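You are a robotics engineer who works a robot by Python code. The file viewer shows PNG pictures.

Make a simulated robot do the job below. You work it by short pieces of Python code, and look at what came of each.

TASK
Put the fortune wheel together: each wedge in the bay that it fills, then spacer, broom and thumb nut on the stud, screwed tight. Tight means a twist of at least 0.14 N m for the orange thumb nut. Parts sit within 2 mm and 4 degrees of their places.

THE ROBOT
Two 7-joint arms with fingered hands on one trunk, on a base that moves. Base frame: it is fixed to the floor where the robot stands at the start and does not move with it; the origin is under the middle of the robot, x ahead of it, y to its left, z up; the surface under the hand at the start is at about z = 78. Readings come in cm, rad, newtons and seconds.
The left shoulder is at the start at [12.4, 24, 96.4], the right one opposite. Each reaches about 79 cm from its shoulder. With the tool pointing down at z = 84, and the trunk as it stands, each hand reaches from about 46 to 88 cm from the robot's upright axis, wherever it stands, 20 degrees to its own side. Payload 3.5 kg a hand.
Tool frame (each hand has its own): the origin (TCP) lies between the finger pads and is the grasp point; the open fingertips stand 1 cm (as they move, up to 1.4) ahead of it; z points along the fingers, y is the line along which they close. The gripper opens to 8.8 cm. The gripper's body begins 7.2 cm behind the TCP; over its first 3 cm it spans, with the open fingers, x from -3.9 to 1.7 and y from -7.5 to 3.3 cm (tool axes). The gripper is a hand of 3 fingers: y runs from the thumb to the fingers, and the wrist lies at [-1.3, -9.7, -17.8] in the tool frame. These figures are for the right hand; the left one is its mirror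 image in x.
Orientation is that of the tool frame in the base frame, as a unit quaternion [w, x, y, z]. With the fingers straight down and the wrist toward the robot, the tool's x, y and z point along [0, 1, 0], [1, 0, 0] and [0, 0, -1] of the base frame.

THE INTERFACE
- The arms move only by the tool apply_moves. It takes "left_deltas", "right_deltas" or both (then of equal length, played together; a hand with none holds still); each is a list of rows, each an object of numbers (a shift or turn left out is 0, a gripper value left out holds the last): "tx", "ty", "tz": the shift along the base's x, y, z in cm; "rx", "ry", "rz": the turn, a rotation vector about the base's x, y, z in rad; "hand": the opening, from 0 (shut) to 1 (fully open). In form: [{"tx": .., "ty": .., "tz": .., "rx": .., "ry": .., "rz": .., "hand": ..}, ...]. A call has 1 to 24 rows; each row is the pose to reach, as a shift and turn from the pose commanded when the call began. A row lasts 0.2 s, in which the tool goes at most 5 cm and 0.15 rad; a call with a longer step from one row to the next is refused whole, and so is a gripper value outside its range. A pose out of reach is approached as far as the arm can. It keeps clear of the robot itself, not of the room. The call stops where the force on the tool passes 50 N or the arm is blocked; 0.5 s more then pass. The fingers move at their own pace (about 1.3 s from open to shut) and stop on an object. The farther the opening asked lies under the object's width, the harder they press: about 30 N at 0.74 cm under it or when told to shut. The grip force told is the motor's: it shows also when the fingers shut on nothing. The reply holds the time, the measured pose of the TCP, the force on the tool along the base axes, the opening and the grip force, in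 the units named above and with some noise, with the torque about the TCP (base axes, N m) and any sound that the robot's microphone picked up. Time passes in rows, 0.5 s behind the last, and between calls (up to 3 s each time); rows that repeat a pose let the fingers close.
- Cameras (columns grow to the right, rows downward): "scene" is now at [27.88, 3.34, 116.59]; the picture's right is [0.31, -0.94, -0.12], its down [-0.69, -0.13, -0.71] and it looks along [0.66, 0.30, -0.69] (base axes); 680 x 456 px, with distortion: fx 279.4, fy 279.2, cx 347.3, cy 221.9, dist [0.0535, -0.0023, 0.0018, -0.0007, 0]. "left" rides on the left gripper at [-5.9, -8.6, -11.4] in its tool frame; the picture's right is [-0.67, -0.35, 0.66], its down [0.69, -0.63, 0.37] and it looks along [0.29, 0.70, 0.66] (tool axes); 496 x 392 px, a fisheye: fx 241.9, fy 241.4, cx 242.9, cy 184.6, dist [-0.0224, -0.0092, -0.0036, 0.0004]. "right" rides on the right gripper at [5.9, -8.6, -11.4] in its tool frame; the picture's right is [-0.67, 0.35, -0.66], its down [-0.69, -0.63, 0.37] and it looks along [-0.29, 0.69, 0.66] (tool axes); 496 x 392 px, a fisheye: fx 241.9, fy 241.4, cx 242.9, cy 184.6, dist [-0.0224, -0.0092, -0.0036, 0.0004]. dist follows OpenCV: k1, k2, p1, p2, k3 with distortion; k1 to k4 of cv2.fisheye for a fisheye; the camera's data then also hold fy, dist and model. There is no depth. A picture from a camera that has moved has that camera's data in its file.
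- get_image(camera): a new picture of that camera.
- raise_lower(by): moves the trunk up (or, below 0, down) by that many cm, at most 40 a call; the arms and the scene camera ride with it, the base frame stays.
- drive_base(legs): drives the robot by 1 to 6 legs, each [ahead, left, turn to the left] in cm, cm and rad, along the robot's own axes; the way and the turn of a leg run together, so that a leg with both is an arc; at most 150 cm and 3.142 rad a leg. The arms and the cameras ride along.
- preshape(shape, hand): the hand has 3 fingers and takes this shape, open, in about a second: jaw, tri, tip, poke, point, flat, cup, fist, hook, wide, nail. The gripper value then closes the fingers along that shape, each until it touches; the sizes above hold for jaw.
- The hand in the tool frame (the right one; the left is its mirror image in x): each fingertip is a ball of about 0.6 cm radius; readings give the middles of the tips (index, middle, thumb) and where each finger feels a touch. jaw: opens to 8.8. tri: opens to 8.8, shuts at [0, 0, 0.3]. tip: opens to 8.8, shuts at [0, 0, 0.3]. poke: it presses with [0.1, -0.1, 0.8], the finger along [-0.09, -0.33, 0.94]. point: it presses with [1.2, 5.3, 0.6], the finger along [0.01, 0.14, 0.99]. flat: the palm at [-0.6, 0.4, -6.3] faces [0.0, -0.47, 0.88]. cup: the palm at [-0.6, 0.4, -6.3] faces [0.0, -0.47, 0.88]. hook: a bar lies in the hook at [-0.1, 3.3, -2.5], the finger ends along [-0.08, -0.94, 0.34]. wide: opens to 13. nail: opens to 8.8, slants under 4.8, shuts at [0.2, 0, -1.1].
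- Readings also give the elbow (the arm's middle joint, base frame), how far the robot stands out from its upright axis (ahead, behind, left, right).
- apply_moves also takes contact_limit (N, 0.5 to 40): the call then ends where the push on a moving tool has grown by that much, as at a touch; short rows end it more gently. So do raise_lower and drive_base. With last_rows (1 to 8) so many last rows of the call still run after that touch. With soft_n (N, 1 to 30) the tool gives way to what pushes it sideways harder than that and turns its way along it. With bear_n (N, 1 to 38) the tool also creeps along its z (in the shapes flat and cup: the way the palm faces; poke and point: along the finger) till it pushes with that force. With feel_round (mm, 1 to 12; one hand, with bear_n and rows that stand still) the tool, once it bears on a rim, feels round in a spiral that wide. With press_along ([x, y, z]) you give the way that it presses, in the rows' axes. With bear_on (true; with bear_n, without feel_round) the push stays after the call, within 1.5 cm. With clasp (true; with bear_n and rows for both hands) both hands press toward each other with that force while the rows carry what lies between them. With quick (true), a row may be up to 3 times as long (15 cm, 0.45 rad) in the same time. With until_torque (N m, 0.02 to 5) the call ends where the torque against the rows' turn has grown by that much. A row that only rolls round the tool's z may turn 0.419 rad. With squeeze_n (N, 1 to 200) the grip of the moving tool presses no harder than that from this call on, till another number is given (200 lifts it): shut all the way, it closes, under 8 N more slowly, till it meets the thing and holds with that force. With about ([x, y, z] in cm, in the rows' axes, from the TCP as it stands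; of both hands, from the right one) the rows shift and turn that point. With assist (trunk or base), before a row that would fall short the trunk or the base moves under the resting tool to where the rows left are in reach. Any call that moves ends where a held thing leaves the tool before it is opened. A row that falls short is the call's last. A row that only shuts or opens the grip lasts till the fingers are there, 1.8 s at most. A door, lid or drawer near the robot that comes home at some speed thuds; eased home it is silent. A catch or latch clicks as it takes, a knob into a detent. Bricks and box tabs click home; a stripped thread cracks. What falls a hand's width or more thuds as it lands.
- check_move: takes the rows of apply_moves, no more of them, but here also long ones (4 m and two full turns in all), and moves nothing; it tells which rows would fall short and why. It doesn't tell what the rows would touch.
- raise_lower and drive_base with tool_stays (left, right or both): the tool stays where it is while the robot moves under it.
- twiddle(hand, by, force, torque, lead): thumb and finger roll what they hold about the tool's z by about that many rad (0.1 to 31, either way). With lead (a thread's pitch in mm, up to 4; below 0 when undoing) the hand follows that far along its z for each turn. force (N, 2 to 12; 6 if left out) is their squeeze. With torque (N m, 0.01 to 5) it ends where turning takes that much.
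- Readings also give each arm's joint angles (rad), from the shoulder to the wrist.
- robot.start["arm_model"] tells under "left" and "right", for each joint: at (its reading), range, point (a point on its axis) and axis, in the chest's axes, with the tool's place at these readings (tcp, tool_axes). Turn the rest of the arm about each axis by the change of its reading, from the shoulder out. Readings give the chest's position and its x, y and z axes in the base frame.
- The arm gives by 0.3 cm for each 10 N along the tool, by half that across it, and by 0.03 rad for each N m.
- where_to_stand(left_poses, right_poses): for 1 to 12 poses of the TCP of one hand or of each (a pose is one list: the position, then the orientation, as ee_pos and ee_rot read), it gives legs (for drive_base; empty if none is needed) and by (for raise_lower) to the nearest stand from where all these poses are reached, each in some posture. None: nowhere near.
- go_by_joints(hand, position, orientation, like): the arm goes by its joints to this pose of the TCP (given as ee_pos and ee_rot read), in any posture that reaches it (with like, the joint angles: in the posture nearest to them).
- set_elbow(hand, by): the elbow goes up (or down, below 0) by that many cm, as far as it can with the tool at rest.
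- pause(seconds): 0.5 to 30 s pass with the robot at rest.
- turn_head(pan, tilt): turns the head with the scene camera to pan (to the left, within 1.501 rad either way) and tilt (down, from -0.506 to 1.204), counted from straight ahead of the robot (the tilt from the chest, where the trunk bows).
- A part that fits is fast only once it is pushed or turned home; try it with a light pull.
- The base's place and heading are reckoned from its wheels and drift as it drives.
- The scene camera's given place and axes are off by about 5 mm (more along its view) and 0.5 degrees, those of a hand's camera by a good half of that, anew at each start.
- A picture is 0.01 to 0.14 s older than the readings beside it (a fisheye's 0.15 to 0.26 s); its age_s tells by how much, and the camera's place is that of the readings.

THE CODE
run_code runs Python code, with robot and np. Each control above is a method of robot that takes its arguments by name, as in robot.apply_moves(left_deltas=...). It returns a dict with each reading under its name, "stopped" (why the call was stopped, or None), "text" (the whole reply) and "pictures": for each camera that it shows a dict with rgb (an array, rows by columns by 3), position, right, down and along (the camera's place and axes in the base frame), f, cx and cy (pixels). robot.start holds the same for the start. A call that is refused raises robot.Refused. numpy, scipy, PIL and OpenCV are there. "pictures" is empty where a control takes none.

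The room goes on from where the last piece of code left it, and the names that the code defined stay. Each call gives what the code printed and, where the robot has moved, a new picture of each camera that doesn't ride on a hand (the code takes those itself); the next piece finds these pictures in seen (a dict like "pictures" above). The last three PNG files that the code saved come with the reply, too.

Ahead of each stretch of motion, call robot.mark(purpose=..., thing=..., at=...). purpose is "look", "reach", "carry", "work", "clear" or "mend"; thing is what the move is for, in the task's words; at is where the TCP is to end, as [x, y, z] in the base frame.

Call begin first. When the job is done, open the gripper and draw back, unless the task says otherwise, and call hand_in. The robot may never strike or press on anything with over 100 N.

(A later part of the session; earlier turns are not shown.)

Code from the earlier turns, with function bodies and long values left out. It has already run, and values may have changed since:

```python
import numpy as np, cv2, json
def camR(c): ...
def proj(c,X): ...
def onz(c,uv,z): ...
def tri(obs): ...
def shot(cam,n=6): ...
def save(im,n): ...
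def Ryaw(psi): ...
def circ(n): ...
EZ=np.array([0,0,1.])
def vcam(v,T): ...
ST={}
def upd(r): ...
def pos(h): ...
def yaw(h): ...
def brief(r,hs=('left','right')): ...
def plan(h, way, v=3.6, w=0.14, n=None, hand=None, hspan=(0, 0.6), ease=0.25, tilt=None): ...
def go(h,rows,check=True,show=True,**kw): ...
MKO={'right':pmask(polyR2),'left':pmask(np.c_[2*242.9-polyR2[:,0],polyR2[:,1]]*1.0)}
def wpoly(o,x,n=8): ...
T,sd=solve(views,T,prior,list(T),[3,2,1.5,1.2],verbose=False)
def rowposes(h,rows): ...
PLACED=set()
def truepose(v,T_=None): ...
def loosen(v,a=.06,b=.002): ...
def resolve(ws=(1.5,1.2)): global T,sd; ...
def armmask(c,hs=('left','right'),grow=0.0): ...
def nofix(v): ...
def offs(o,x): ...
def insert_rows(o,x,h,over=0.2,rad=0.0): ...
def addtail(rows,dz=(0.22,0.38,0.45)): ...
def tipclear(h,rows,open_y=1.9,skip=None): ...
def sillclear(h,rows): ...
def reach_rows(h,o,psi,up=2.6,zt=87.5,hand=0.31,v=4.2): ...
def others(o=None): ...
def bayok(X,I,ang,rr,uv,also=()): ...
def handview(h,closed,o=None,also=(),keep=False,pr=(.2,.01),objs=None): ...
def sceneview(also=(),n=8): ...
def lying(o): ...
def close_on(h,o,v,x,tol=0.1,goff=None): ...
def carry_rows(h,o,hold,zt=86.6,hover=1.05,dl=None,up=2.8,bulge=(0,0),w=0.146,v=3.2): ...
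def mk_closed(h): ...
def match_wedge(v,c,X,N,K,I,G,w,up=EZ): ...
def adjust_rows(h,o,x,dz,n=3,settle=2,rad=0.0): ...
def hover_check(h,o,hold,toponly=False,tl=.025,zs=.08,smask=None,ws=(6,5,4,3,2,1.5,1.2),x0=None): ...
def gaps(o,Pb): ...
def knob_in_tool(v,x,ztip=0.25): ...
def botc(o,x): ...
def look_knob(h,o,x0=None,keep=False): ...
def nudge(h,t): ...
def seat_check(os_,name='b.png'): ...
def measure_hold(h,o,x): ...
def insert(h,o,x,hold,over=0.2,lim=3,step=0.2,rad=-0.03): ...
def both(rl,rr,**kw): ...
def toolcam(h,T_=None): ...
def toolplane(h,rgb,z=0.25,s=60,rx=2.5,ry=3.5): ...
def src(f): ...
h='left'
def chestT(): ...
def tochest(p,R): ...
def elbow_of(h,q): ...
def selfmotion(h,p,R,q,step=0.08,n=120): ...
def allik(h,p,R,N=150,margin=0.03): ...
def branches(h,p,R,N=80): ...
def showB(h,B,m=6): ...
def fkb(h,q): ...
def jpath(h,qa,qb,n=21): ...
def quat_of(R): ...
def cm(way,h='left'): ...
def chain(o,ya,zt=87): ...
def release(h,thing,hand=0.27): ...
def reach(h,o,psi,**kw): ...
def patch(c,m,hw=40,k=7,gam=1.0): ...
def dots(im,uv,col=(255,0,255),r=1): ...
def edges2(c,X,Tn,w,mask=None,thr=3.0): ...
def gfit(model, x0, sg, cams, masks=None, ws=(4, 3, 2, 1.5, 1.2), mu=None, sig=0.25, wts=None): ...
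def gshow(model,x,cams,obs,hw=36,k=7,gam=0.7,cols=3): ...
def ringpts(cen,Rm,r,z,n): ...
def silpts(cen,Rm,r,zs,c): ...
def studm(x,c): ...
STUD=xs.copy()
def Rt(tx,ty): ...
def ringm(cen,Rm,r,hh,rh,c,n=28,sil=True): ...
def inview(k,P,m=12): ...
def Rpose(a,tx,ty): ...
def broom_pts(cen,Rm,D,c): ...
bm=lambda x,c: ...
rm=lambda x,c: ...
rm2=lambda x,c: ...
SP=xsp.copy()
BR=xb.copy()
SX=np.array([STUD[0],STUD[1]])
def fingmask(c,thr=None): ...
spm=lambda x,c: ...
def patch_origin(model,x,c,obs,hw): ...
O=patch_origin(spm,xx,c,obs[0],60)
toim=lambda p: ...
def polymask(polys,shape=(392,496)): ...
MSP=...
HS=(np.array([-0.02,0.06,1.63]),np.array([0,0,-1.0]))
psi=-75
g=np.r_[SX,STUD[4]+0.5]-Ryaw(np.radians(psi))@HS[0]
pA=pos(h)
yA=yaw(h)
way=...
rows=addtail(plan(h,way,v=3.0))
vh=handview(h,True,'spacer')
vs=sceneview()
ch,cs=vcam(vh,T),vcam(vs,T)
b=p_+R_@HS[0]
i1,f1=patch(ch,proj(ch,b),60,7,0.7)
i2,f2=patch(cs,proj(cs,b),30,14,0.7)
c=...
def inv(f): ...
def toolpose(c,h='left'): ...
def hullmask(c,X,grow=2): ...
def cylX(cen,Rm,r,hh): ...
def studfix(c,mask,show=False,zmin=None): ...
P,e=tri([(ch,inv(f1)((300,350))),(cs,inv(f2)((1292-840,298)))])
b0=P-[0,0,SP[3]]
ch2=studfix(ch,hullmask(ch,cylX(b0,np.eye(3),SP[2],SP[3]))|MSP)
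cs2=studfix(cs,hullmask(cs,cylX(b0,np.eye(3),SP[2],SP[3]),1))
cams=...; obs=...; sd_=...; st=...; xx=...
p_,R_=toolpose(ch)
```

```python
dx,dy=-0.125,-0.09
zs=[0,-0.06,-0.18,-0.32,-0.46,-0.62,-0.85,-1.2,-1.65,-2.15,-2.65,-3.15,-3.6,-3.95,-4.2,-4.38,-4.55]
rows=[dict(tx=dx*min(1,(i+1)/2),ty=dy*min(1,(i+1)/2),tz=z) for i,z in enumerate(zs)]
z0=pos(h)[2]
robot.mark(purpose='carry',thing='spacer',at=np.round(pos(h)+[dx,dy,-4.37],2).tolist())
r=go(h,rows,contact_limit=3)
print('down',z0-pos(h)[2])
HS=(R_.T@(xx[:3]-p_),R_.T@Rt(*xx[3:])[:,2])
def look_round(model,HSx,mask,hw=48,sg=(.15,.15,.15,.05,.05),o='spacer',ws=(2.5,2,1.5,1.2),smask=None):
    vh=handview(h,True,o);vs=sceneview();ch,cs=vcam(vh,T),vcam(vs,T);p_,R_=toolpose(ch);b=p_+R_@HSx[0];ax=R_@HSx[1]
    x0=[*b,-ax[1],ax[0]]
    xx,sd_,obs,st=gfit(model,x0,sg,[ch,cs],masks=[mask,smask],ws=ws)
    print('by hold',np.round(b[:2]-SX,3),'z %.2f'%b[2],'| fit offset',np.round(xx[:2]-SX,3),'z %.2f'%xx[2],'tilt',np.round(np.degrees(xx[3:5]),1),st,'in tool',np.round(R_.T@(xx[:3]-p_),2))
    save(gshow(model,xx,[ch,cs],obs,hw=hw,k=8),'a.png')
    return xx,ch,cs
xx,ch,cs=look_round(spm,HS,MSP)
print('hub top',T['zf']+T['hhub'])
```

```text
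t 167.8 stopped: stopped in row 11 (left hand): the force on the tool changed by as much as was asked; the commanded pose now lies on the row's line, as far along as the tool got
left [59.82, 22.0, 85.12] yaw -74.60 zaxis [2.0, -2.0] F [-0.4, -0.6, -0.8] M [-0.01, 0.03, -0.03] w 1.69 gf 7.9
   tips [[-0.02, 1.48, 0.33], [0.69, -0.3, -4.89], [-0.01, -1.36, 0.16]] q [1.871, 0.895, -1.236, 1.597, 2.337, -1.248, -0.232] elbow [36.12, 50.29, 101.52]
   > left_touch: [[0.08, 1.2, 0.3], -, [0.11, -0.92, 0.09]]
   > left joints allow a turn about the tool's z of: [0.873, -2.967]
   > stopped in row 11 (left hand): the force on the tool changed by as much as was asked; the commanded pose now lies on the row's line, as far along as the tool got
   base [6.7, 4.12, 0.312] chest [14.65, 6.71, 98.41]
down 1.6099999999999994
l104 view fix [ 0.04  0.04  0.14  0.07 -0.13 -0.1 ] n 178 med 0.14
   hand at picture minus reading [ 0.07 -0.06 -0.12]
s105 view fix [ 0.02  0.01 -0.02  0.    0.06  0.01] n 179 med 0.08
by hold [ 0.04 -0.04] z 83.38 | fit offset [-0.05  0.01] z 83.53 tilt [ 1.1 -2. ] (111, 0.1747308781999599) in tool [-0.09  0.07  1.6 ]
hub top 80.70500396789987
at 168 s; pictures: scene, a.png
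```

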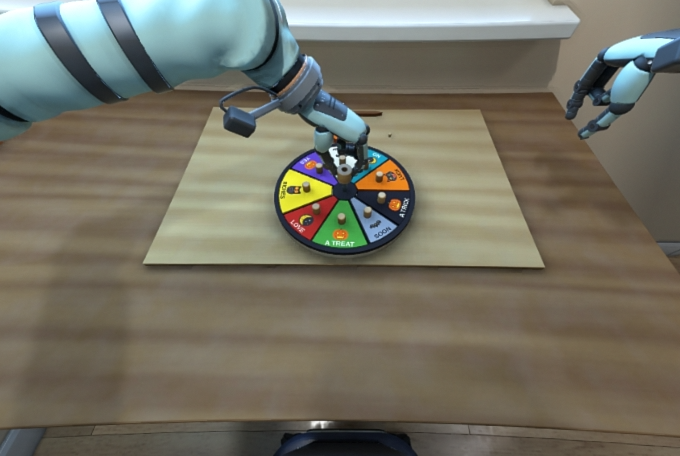

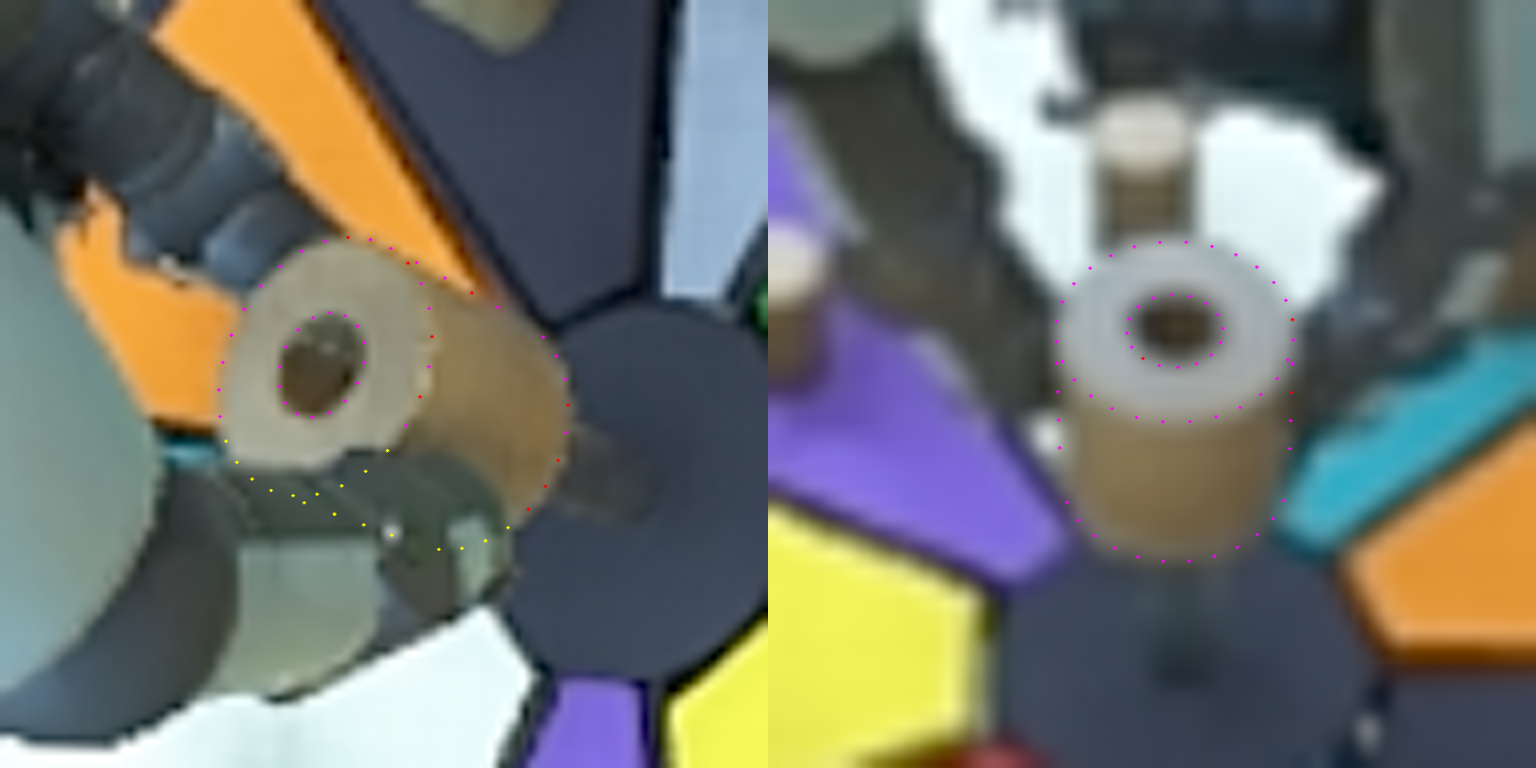

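```python
ang=np.radians([0,60,120,180,240,300,360]);rad_=0.075
rows=[dict(tx=float(0.02+rad_*np.cos(a)),ty=float(rad_*np.sin(a))) for a in ang]+[dict(tx=0.03,ty=0.0)]*7
z0=pos(h)[2]
robot.mark(purpose='carry',thing='spacer',at=np.round(pos(h)+[0,0,-2.8],2).tolist())
r=go(h,rows,bear_n=2.5)
print(r['text'].split('\n')[-3:]);print('down',z0-pos(h)[2])
xx,ch,cs=look_round(spm,HS,MSP)
```

```text
t 170.8 stopped: None
left [60.06, 22.03, 84.06] yaw -74.60 zaxis [0.0, -2.0] F [0.5, -0.2, 0.6] M [0.01, 0.01, 0.0] w 1.78 gf 7.9
   tips [[0.02, 1.35, 0.34], [0.71, -0.17, -5.05], [0.07, -1.45, 0.22]] q [1.847, 0.888, -1.237, 1.599, 2.314, -1.23, -0.243] elbow [36.2, 50.23, 100.47]
   > left_mean force: [0.24, -0.83, 0.15]
   > left_touch: [[0.01, 1.02, 0.36], -, [0.08, -0.93, 0.22]]
   > right_mean force: [0.01, -0.36, -0.28]
   > left joints allow a turn about the tool's z of: [0.873, -2.967]
   base [6.7, 4.12, 0.312] chest [14.65, 6.7, 98.41]
['chest position: [14.65, 6.7, 98.41]', 'chest axes: [[0.8857, 0.2875, -0.3646], [-0.3084, 0.9513, 0.001], [0.3471, 0.1116, 0.9312]]', 'head pan, tilt: [0.002, 0.62]']
down 1.0600000000000023
l106 view fix [-0.04 -0.13 -0.01  0.13 -0.19  0.07] n 173 med 0.18
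   hand at picture minus reading [-0.02 -0.12  0.11]
s107 view fix [ 0.01  0.01 -0.02 -0.01  0.06 -0.01] n 180 med 0.08
by hold [ 0.06 -0.02] z 82.37 | fit offset [-0.05  0.01] z 82.50 tilt [ 0.3 -1.4] (103, 0.21920467783074524) in tool [-0.12  0.08  1.63]
at 171 s; pictures: scene, a.png
```

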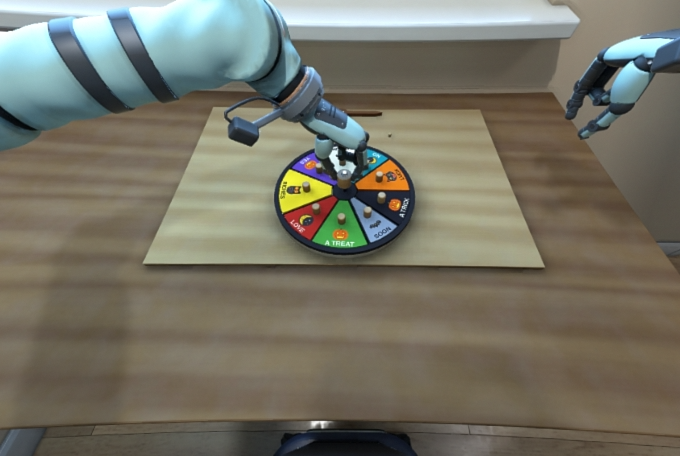

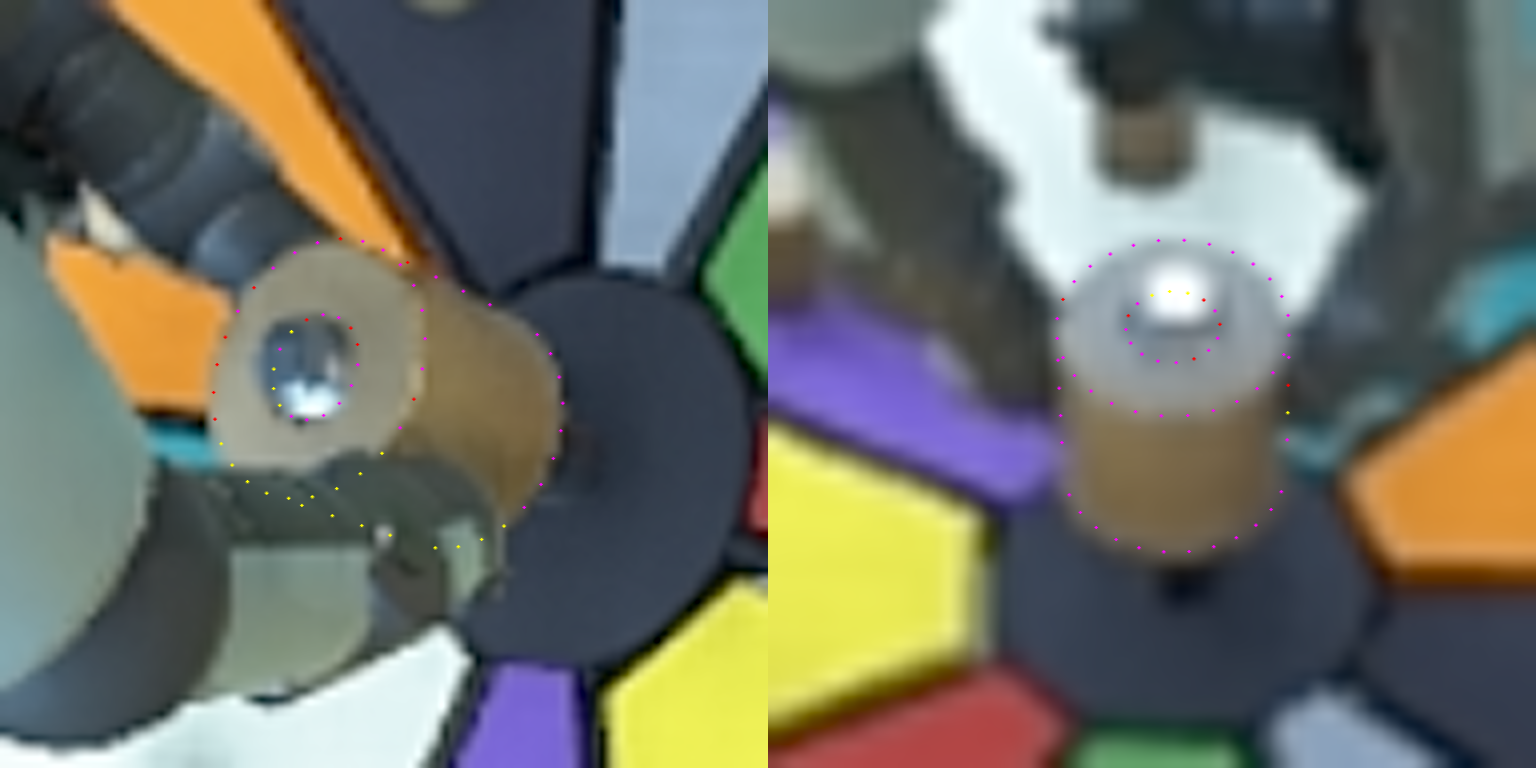

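```python
rows=[dict(tz=z) for z in (-0.3,-0.7,-1.1,-1.4,-1.6,-1.75,-1.9,-2.0)]
z0=pos(h)[2]
r=go(h,rows,contact_limit=3)
print('down',z0-pos(h)[2])
xx,ch,cs=look_round(spm,HS,MSP)
```

```text
t 173.2 stopped: stopped in row 8 (left hand): the force on the tool changed by as much as was asked; the commanded pose now lies on the row's line, as far along as the tool got
left [59.94, 22.03, 82.28] yaw -74.60 zaxis [2.0, -2.0] F [0.7, -1.5, 2.1] M [0.02, -0.02, 0.0] w 1.85 gf 8.1
   tips [[0.02, 1.35, 0.34], [0.71, -0.17, -5.05], [0.07, -1.45, 0.22]] q [1.813, 0.88, -1.241, 1.602, 2.278, -1.204, -0.258] elbow [36.2, 50.22, 99.84]
   > left_touch: [[-0.04, 1.08, 0.31], -, [0.05, -0.92, 0.19]]
   > left joints allow a turn about the tool's z of: [1.047, -2.967]
   > stopped in row 8 (left hand): the force on the tool changed by as much as was asked; the commanded pose now lies on the row's line, as far along as the tool got
   base [6.7, 4.12, 0.312] chest [14.79, 6.77, 98.4]
down 1.7800000000000011
l108 view fix [-0.05 -0.02  0.02  0.01 -0.18 -0.1 ] n 155 med 0.15
   hand at picture minus reading [ 0.05 -0.04  0.05]
s109 view fix [ 0.02  0.   -0.02  0.    0.06  0.  ] n 176 med 0.08
by hold [ 0.07 -0.04] z 80.48 | fit offset [-0.06 -0.  ] z 80.72 tilt [-1.   0.5] (102, 0.1878109021781429) in tool [-0.13  0.06  1.52]
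at 173 s; pictures: scene, a.png
```

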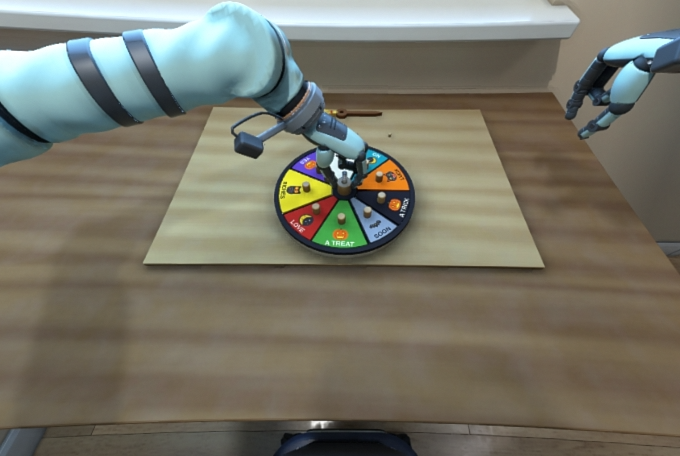

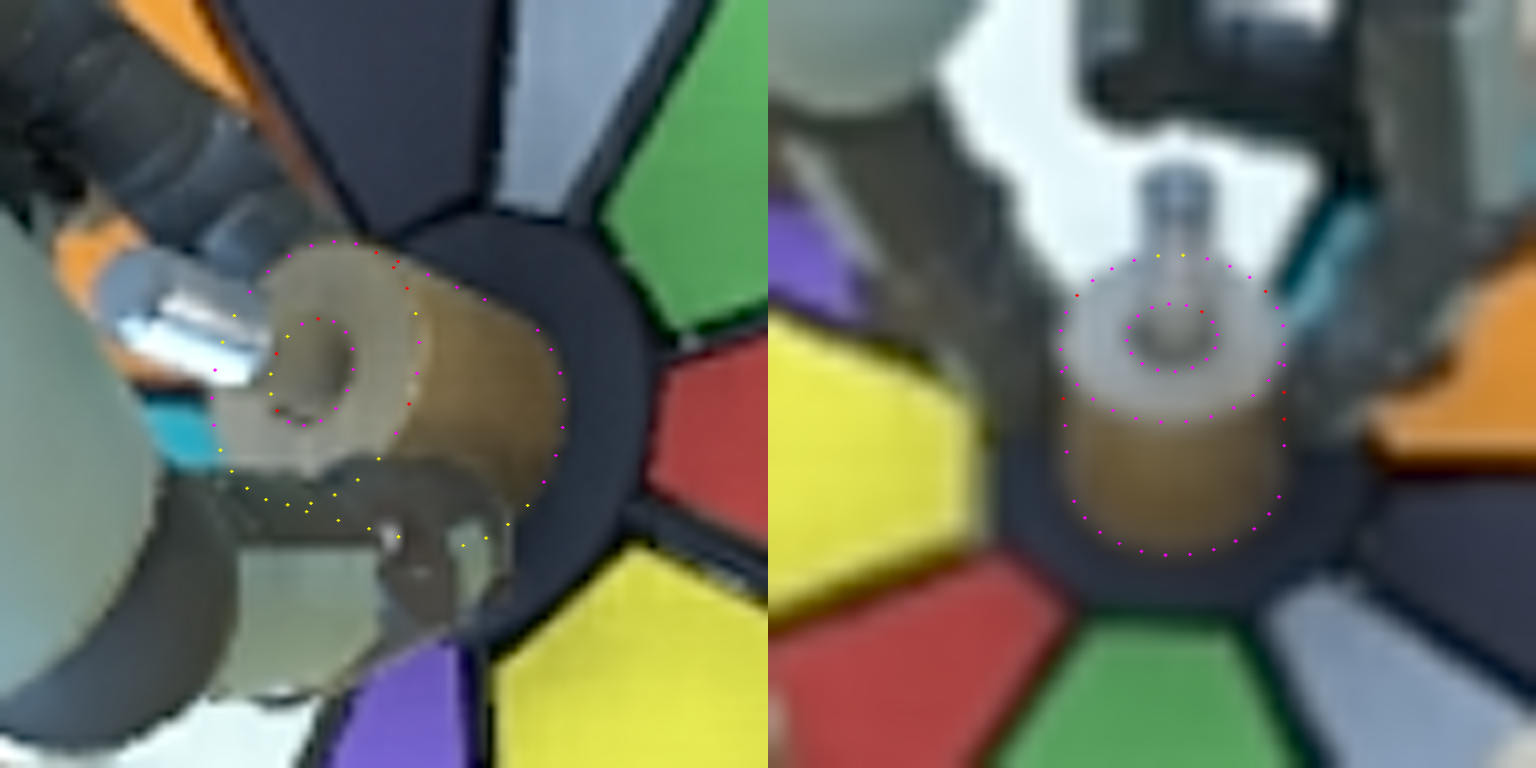

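```python
vSp=vh
robot.mark(purpose='clear',thing='spacer',at=pos(h).round(2).tolist())
r=go(h,[dict(hand=0.41)],show=False);print(r['left_grip_width'],r['left_fingertips'],[l for l in r['text'].split('\n') if 'left_touch' in l])
if r['left_grip_width']>3.0:
    pA=pos(h);yA=yaw(h);g=np.array([77.3,28.3,85.0]);psi=12
    way=[(pA+[0,0,2.6],yA),(pA+[2.2,0.8,4.7],yA+12),(np.r_[pA[:2]+(g[:2]-pA[:2])*0.6,86.8],yA+(psi-yA)*0.62),(g,psi)]
    rows=plan(h,way,v=3.4);print(len(rows),tipclear(h,rows,open_y=2.4),sillclear(h,rows))
    robot.mark(purpose='reach',thing='broom',at=[round(BR[0],2),round(BR[1],2),79.3])
    r=go(h,rows)
    if r is not None:
        r=upd(robot.preshape(shape='nail',hand='left'));brief(r,('left',))
        cl=shot('left',4);save(cv2.resize(cl['rgb'],None,fx=2.5,fy=2.5,interpolation=cv2.INTER_CUBIC),'a.png')
```

```text
3.66 [[-0.01, 2.36, 0.35], [0.76, -0.24, -4.14], [-0.04, -2.52, 0.17]] ['left_touch: [-, [0.36, 0.21, -2.47], -]']
15 [(0.9, 'stud'), (2.0, 'yellow'), (2.8, 'black')] 87.1
t 178.4 stopped: None
left [77.26, 28.31, 85.04] yaw 11.77 zaxis [-6.0, 2.0] F [-0.5, 0.0, -0.8] M [0.0, -0.02, 0.01] w 3.68 gf 0.1
   tips [[-0.01, 2.36, 0.35], [0.73, -0.34, -3.89], [-0.04, -2.52, 0.17]] q [2.147, 0.559, -1.66, 1.007, 1.772, -1.178, 1.243] elbow [41.34, 39.72, 105.92]
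   > left joints allow a turn about the tool's z of: [1.047, -0.698]
   base [6.7, 4.12, 0.312] chest [14.85, 6.71, 98.36]
t 179.3 stopped: None
left [77.26, 28.31, 85.03] yaw 11.77 zaxis [-5.0, 4.0] F [0.1, 0.0, -0.7] M [-0.04, -0.01, 0.01] w 8.53 gf 0.1
   tips [[-0.06, 4.77, 0.22], [0.73, -0.34, -3.89], [-0.03, -4.85, 0.2]] q [2.147, 0.56, -1.66, 1.007, 1.77, -1.178, 1.243] elbow [41.34, 39.72, 105.92]
   base [6.7, 4.12, 0.312] chest [14.85, 6.71, 98.36]
at 179 s; pictures: scene, a.png
```

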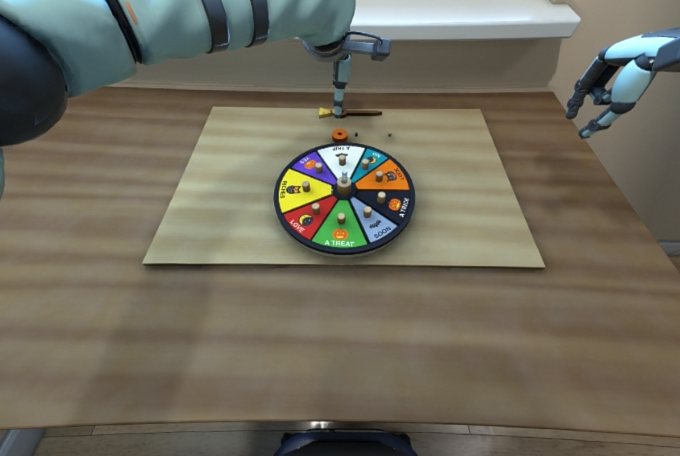

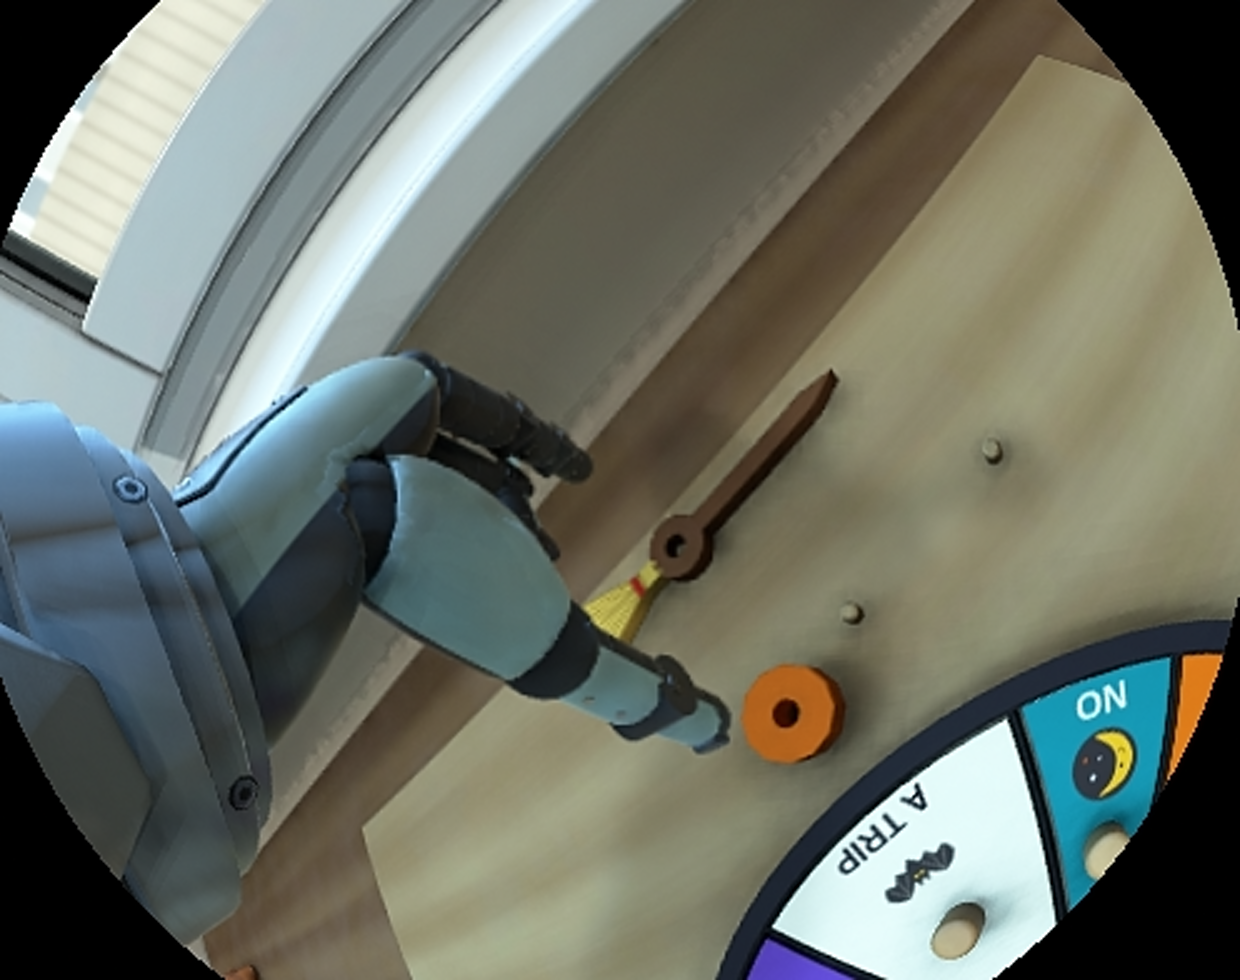

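```python
vN0=handview(h,False,None);c=vcam(vN0,T)
BD=BR[4:].copy()
bm4=lambda x,c: broom_pts(np.array([x[0],x[1],x[2]]),Rpose(x[3],x[4],x[5]),BD,c)
xb0,sd_,obs,st=gfit(bm4,[BR[0],BR[1],BR[2],BR[3],0,0],[.2,.2,.02,.03,.002,.002],[c],ws=(3,2,1.5,1.2));print(xb0,st)
psi=15;g=np.r_[BR[:2],80.25]-Ryaw(np.radians(psi))@np.array([0.05,0.08,0])
pA=pos(h)
way=[(np.r_[pA[:2]+(g[:2]-pA[:2])*0.75,83.3],psi),(g+[0,0,1.3],psi),(g+[0,0,0.45],psi)]
rows=addtail(plan(h,way,v=1.7,hand=(0.37,0.37),hspan=(0,0.1)))
for rw in rows: rw['hand']=0.37
print(len(rows),sillclear(h,rows))
robot.mark(purpose='reach',thing='broom',at=np.round(g,2).tolist())
r=go(h,rows,contact_limit=4)
vh=handview(h,False,None);c=vcam(vh,T)
xx,sd_,obs,st=gfit(bm4,xb0,[.2,.2,.02,.03,.002,.002],[c],ws=(3,2,1.5,1.2));p_,R_=toolpose(c)
print(xx,st,'ring in tool',R_.T@(xx[:3]-p_),p_)
im=gshow(bm4,xx,[c],obs,hw=90,k=6);save(im,'a.png')
```

```text
l110 view fix [ 0.02  0.01  0.06 -0.12 -0.16 -0.01] n 115 med 0.14
   hand at picture minus reading [ 0.01  0.05 -0.05]
[80.56 29.37 78.7  -1.26 -0.    0.  ] (97, 0.12146739745955948)
9 90.5
t 183.4 stopped: None
left [80.51, 29.14, 80.17] yaw 15.11 zaxis [4.0, -1.0] F [-0.3, -0.4, -1.0] M [-0.05, 0.0, -0.02] w 3.27 gf 0.1
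   tips [[-0.13, 2.32, -1.17], [0.78, -0.32, -4.01], [-0.09, -2.22, -1.05]] q [2.039, 0.394, -1.639, 0.696, 1.733, -1.107, 1.127] elbow [43.01, 36.15, 101.21]
   > left joints allow a turn about the tool's z of: [0.698, -0.349]
   base [6.7, 4.12, 0.312] chest [14.86, 6.7, 98.36]
l111 view fix [ 0.16 -0.08  0.17 -0.06  0.    0.11] n 79 med 0.20
   hand at picture minus reading [ 0.13 -0.07 -0.18]
[80.57 29.4  78.7  -1.26  0.    0.  ] (80, 0.14292383737251796) ring in tool [ 0.17 -0.07  1.39] [80.67 29.26 80.09]
at 183 s; pictures: scene, a.png
```

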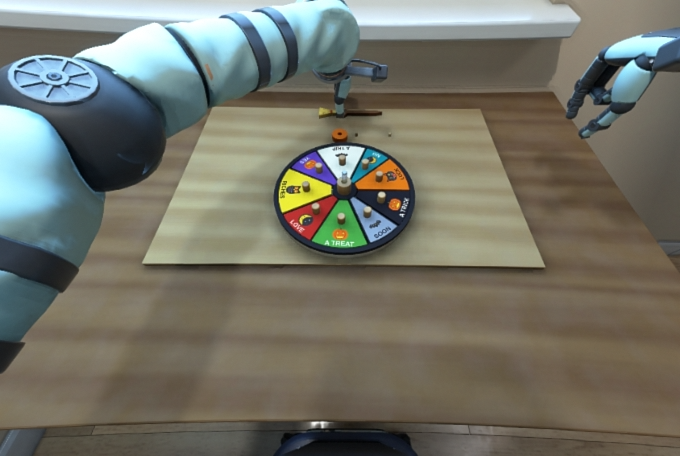

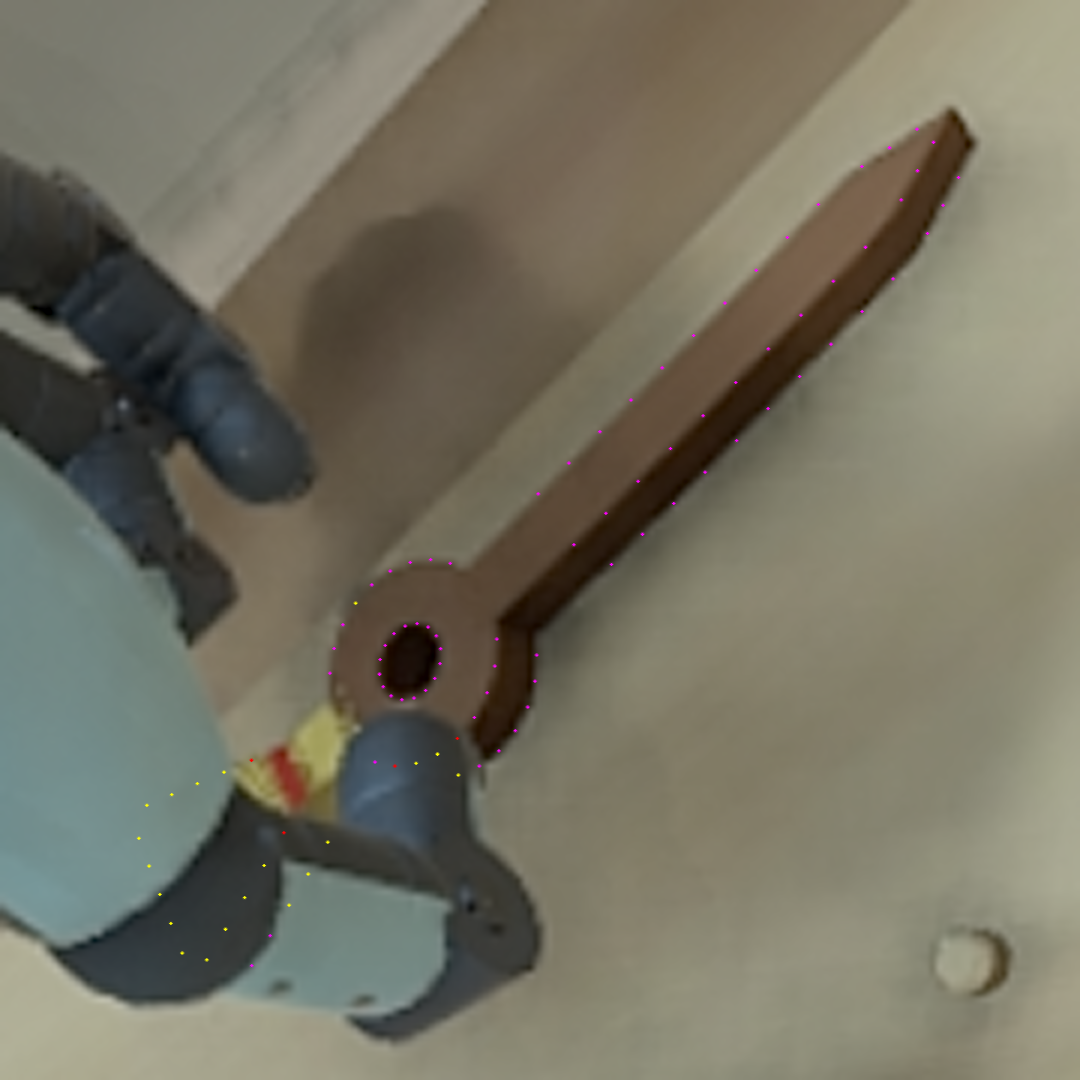

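```python
tp=np.array(ST['left_fingertips'])
im,f=patch(c,proj(c,p_+R_@np.array([0,0,0.])),60,8,0.6)
for t_ in tp[[0,2]]:
    X=p_+R_@t_;d=X-c['position'];d/=np.linalg.norm(d);e1=np.cross(d,EZ);e1/=np.linalg.norm(e1);e2=np.cross(d,e1)
    a=np.arange(24)*np.pi/12;dots(im,f(proj(c,X+0.6*(np.outer(np.cos(a),e1)+np.outer(np.sin(a),e2)))),(255,255,0));dots(im,f(proj(c,X)),(255,0,0),2)
cs=vcam(sceneview(),T);im2,f2=patch(cs,proj(cs,p_),24,20,0.6)
for t_ in tp[[0,2]]: dots(im2,f2(proj(cs,p_+R_@t_)),(255,0,0),3)
X,_,vis=bm4(xx,cs);dots(im2,f2(proj(cs,X[vis])))
save(np.hstack([im,im2]),'a.png')
```

```text
s112 view fix [ 0.01  0.   -0.02 -0.01  0.07  0.02] n 186 med 0.08
at 183 s; pictures: a.png
```

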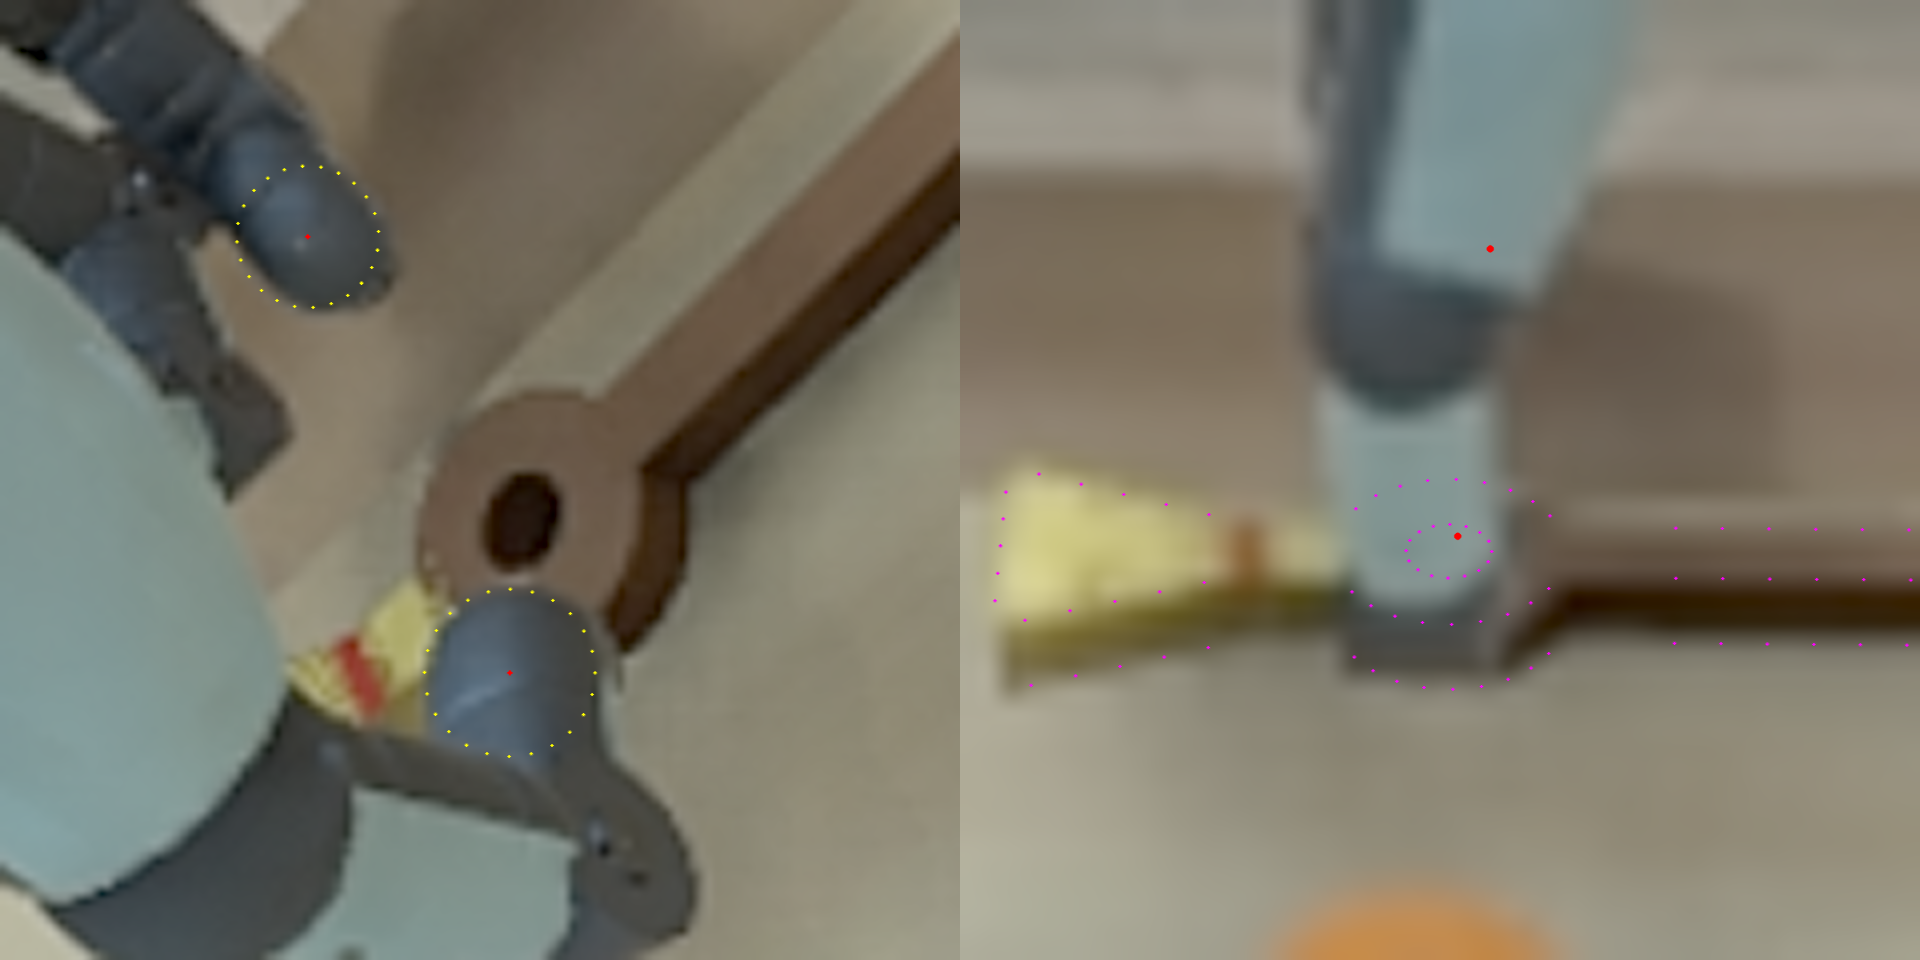

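```python
d=R_@np.array([0.27,-0.17,0])
rows=[dict(tx=float(d[0]*f),ty=float(d[1]*f),tz=z,hand=0.33) for f,z in [(0.6,-0.2),(1,-0.55),(1,-0.95),(1,-1.3),(1,-1.55),(1,-1.75),(1,-1.9),(1,-2.05),(1,-2.2)]]
z0=pos(h)[2]
robot.mark(purpose='reach',thing='broom',at=np.round(pos(h)+d+[0,0,-1.9],2).tolist())
r=go(h,rows,contact_limit=3);print('down',z0-pos(h)[2])
vh=handview(h,False,None);c=vcam(vh,T)
def tipmask(c,p_,R_,tp=None,r=0.72):
    tp=np.array(ST['left_fingertips']) if tp is None else tp
    S=np.vstack([circ(12),circ(12)[:,[2,0,1]],circ(12)[:,[0,2,1]]])
    th=[tp[2],tp[2]+[0.1,-1.3,-0.5],tp[2]+[0.2,-2.2,-2.5]]
    m=hullmask(c,np.vstack([p_+R_@th[0]+r*S,p_+R_@th[1]+0.9*S]),1)|hullmask(c,np.vstack([p_+R_@th[1]+0.9*S,p_+R_@th[2]+1.1*S]),1)
    return m|MKO['left'] if isinstance(MKO,dict) and False else m
p_,R_=toolpose(c);mk=tipmask(c,p_,R_)
xx,sd_,obs,st=gfit(bm4,xb0,[.2,.2,.02,.03,.002,.002],[c],masks=[mk],ws=(4,3,2,1.5,1.2))
print(xx,st,'ring in tool',R_.T@(xx[:3]-p_),p_)
im=gshow(bm4,xx,[c],obs,hw=90,k=6);save(im,'a.png')
```

```text
t 185.7 stopped: stopped in row 9 (left hand): the force on the tool changed by as much as was asked; the commanded pose now lies on the row's line, as far along as the tool got
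left [80.31, 29.3, 78.32] yaw 15.11 zaxis [4.0, -1.0] F [-0.1, -0.6, -0.4] M [-0.01, -0.01, -0.03] w 2.91 gf 0.0
   tips [[-0.14, 1.97, -1.05], [0.69, -0.27, -3.95], [-0.09, -2.14, -1.22]] q [2.021, 0.391, -1.688, 0.709, 1.73, -1.056, 1.141] elbow [42.78, 36.17, 100.71]
   > left joints allow a turn about the tool's z of: [0.698, -0.349]
   > stopped in row 9 (left hand): the force on the tool changed by as much as was asked; the commanded pose now lies on the row's line, as far along as the tool got
   base [6.7, 4.12, 0.312] chest [14.77, 6.62, 98.37]
down 1.8500000000000085
l113 view fix [ 0.09 -0.03  0.19  0.29  0.01 -0.08] n 64 med 0.29
   hand at picture minus reading [ 0.16 -0.01 -0.16]
[80.56 29.39 78.7  -1.26 -0.   -0.  ] (77, 0.09285374850345939) ring in tool [-0.02  0.13 -0.42] [80.43 29.37 78.27]
at 186 s; pictures: scene, a.png
```

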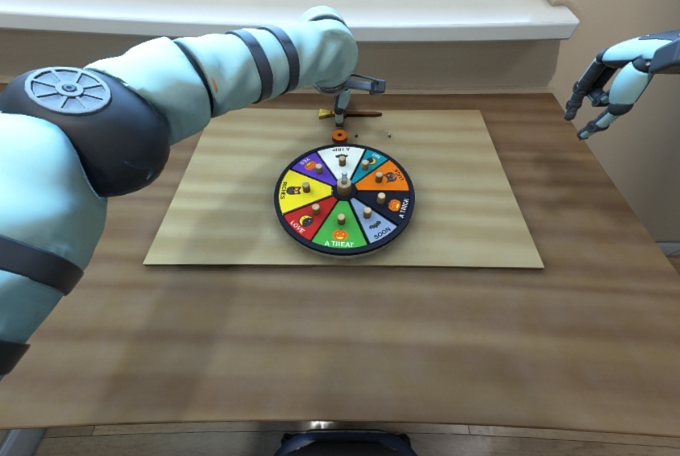

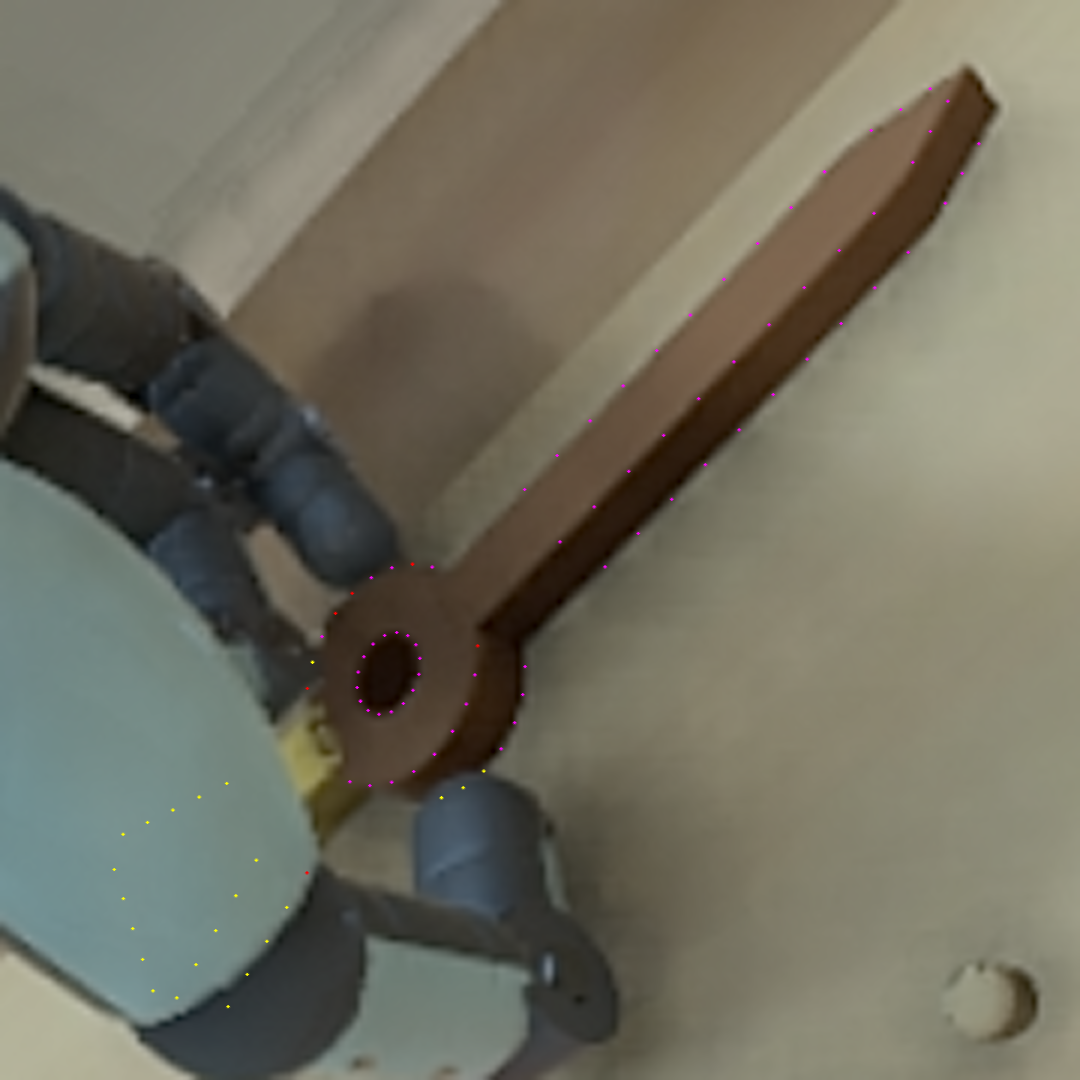

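```python
d=R_@np.array([0.07,0,0]);D=dict(tx=float(d[0]),ty=float(d[1]))
robot.mark(purpose='reach',thing='broom',at=np.round(pos(h)+d,2).tolist())
r=go(h,[D,D,D,dict(D,hand=0.0),dict(D,hand=0.0)],bear_n=3,squeeze_n=5)
vh=handview(h,False,None);c=vcam(vh,T);p_,R_=toolpose(c);mk=tipmask(c,p_,R_)
xx,sd_,obs,st=gfit(bm4,xx,[.3,.3,.1,.1,.05,.05],[c],masks=[mk],ws=(6,4,3,2,1.5,1.2))
print(xx,np.degrees(xx[3:]),st,'ring in tool',R_.T@(xx[:3]-p_),p_)
im=gshow(bm4,xx,[c],obs,hw=90,k=6);save(im,'a.png')
```

```text
t 187.4 stopped: None
left [80.24, 29.45, 78.28] yaw 15.11 zaxis [4.0, -1.0] F [0.2, -0.2, 3.5] M [0.03, -0.01, 0.03] w 2.07 gf 4.8
   tips [[-0.19, 1.44, -1.02], [0.74, -0.29, -4.18], [-0.21, -1.68, -1.26]] q [2.019, 0.396, -1.689, 0.717, 1.724, -1.052, 1.145] elbow [42.93, 36.6, 100.56]
   > left_mean force: [0.87, 0.11, 2.88]
   > left_touch: [[-0.22, 1.17, -0.85], -, [-0.17, -1.22, -1.18]]
   > right_mean force: [-0.07, 0.05, 0.06]
   > left joints allow a turn about the tool's z of: [0.698, -0.349]
   base [6.7, 4.12, 0.312] chest [14.74, 6.61, 98.38]
l114 view fix [-0.04 -0.05 -0.03  0.57 -0.2  -0.2 ] n 76 med 0.43
   hand at picture minus reading [ 0.11 -0.03  0.1 ]
[80.31 29.36 78.64 -1.21 -0.   -0.01] [-69.2   -0.21  -0.61] (71, 0.13125465818495438) ring in tool [-0.11 -0.09 -0.42] [80.37 29.49 78.22]
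at 187 s; pictures: scene, a.png
```

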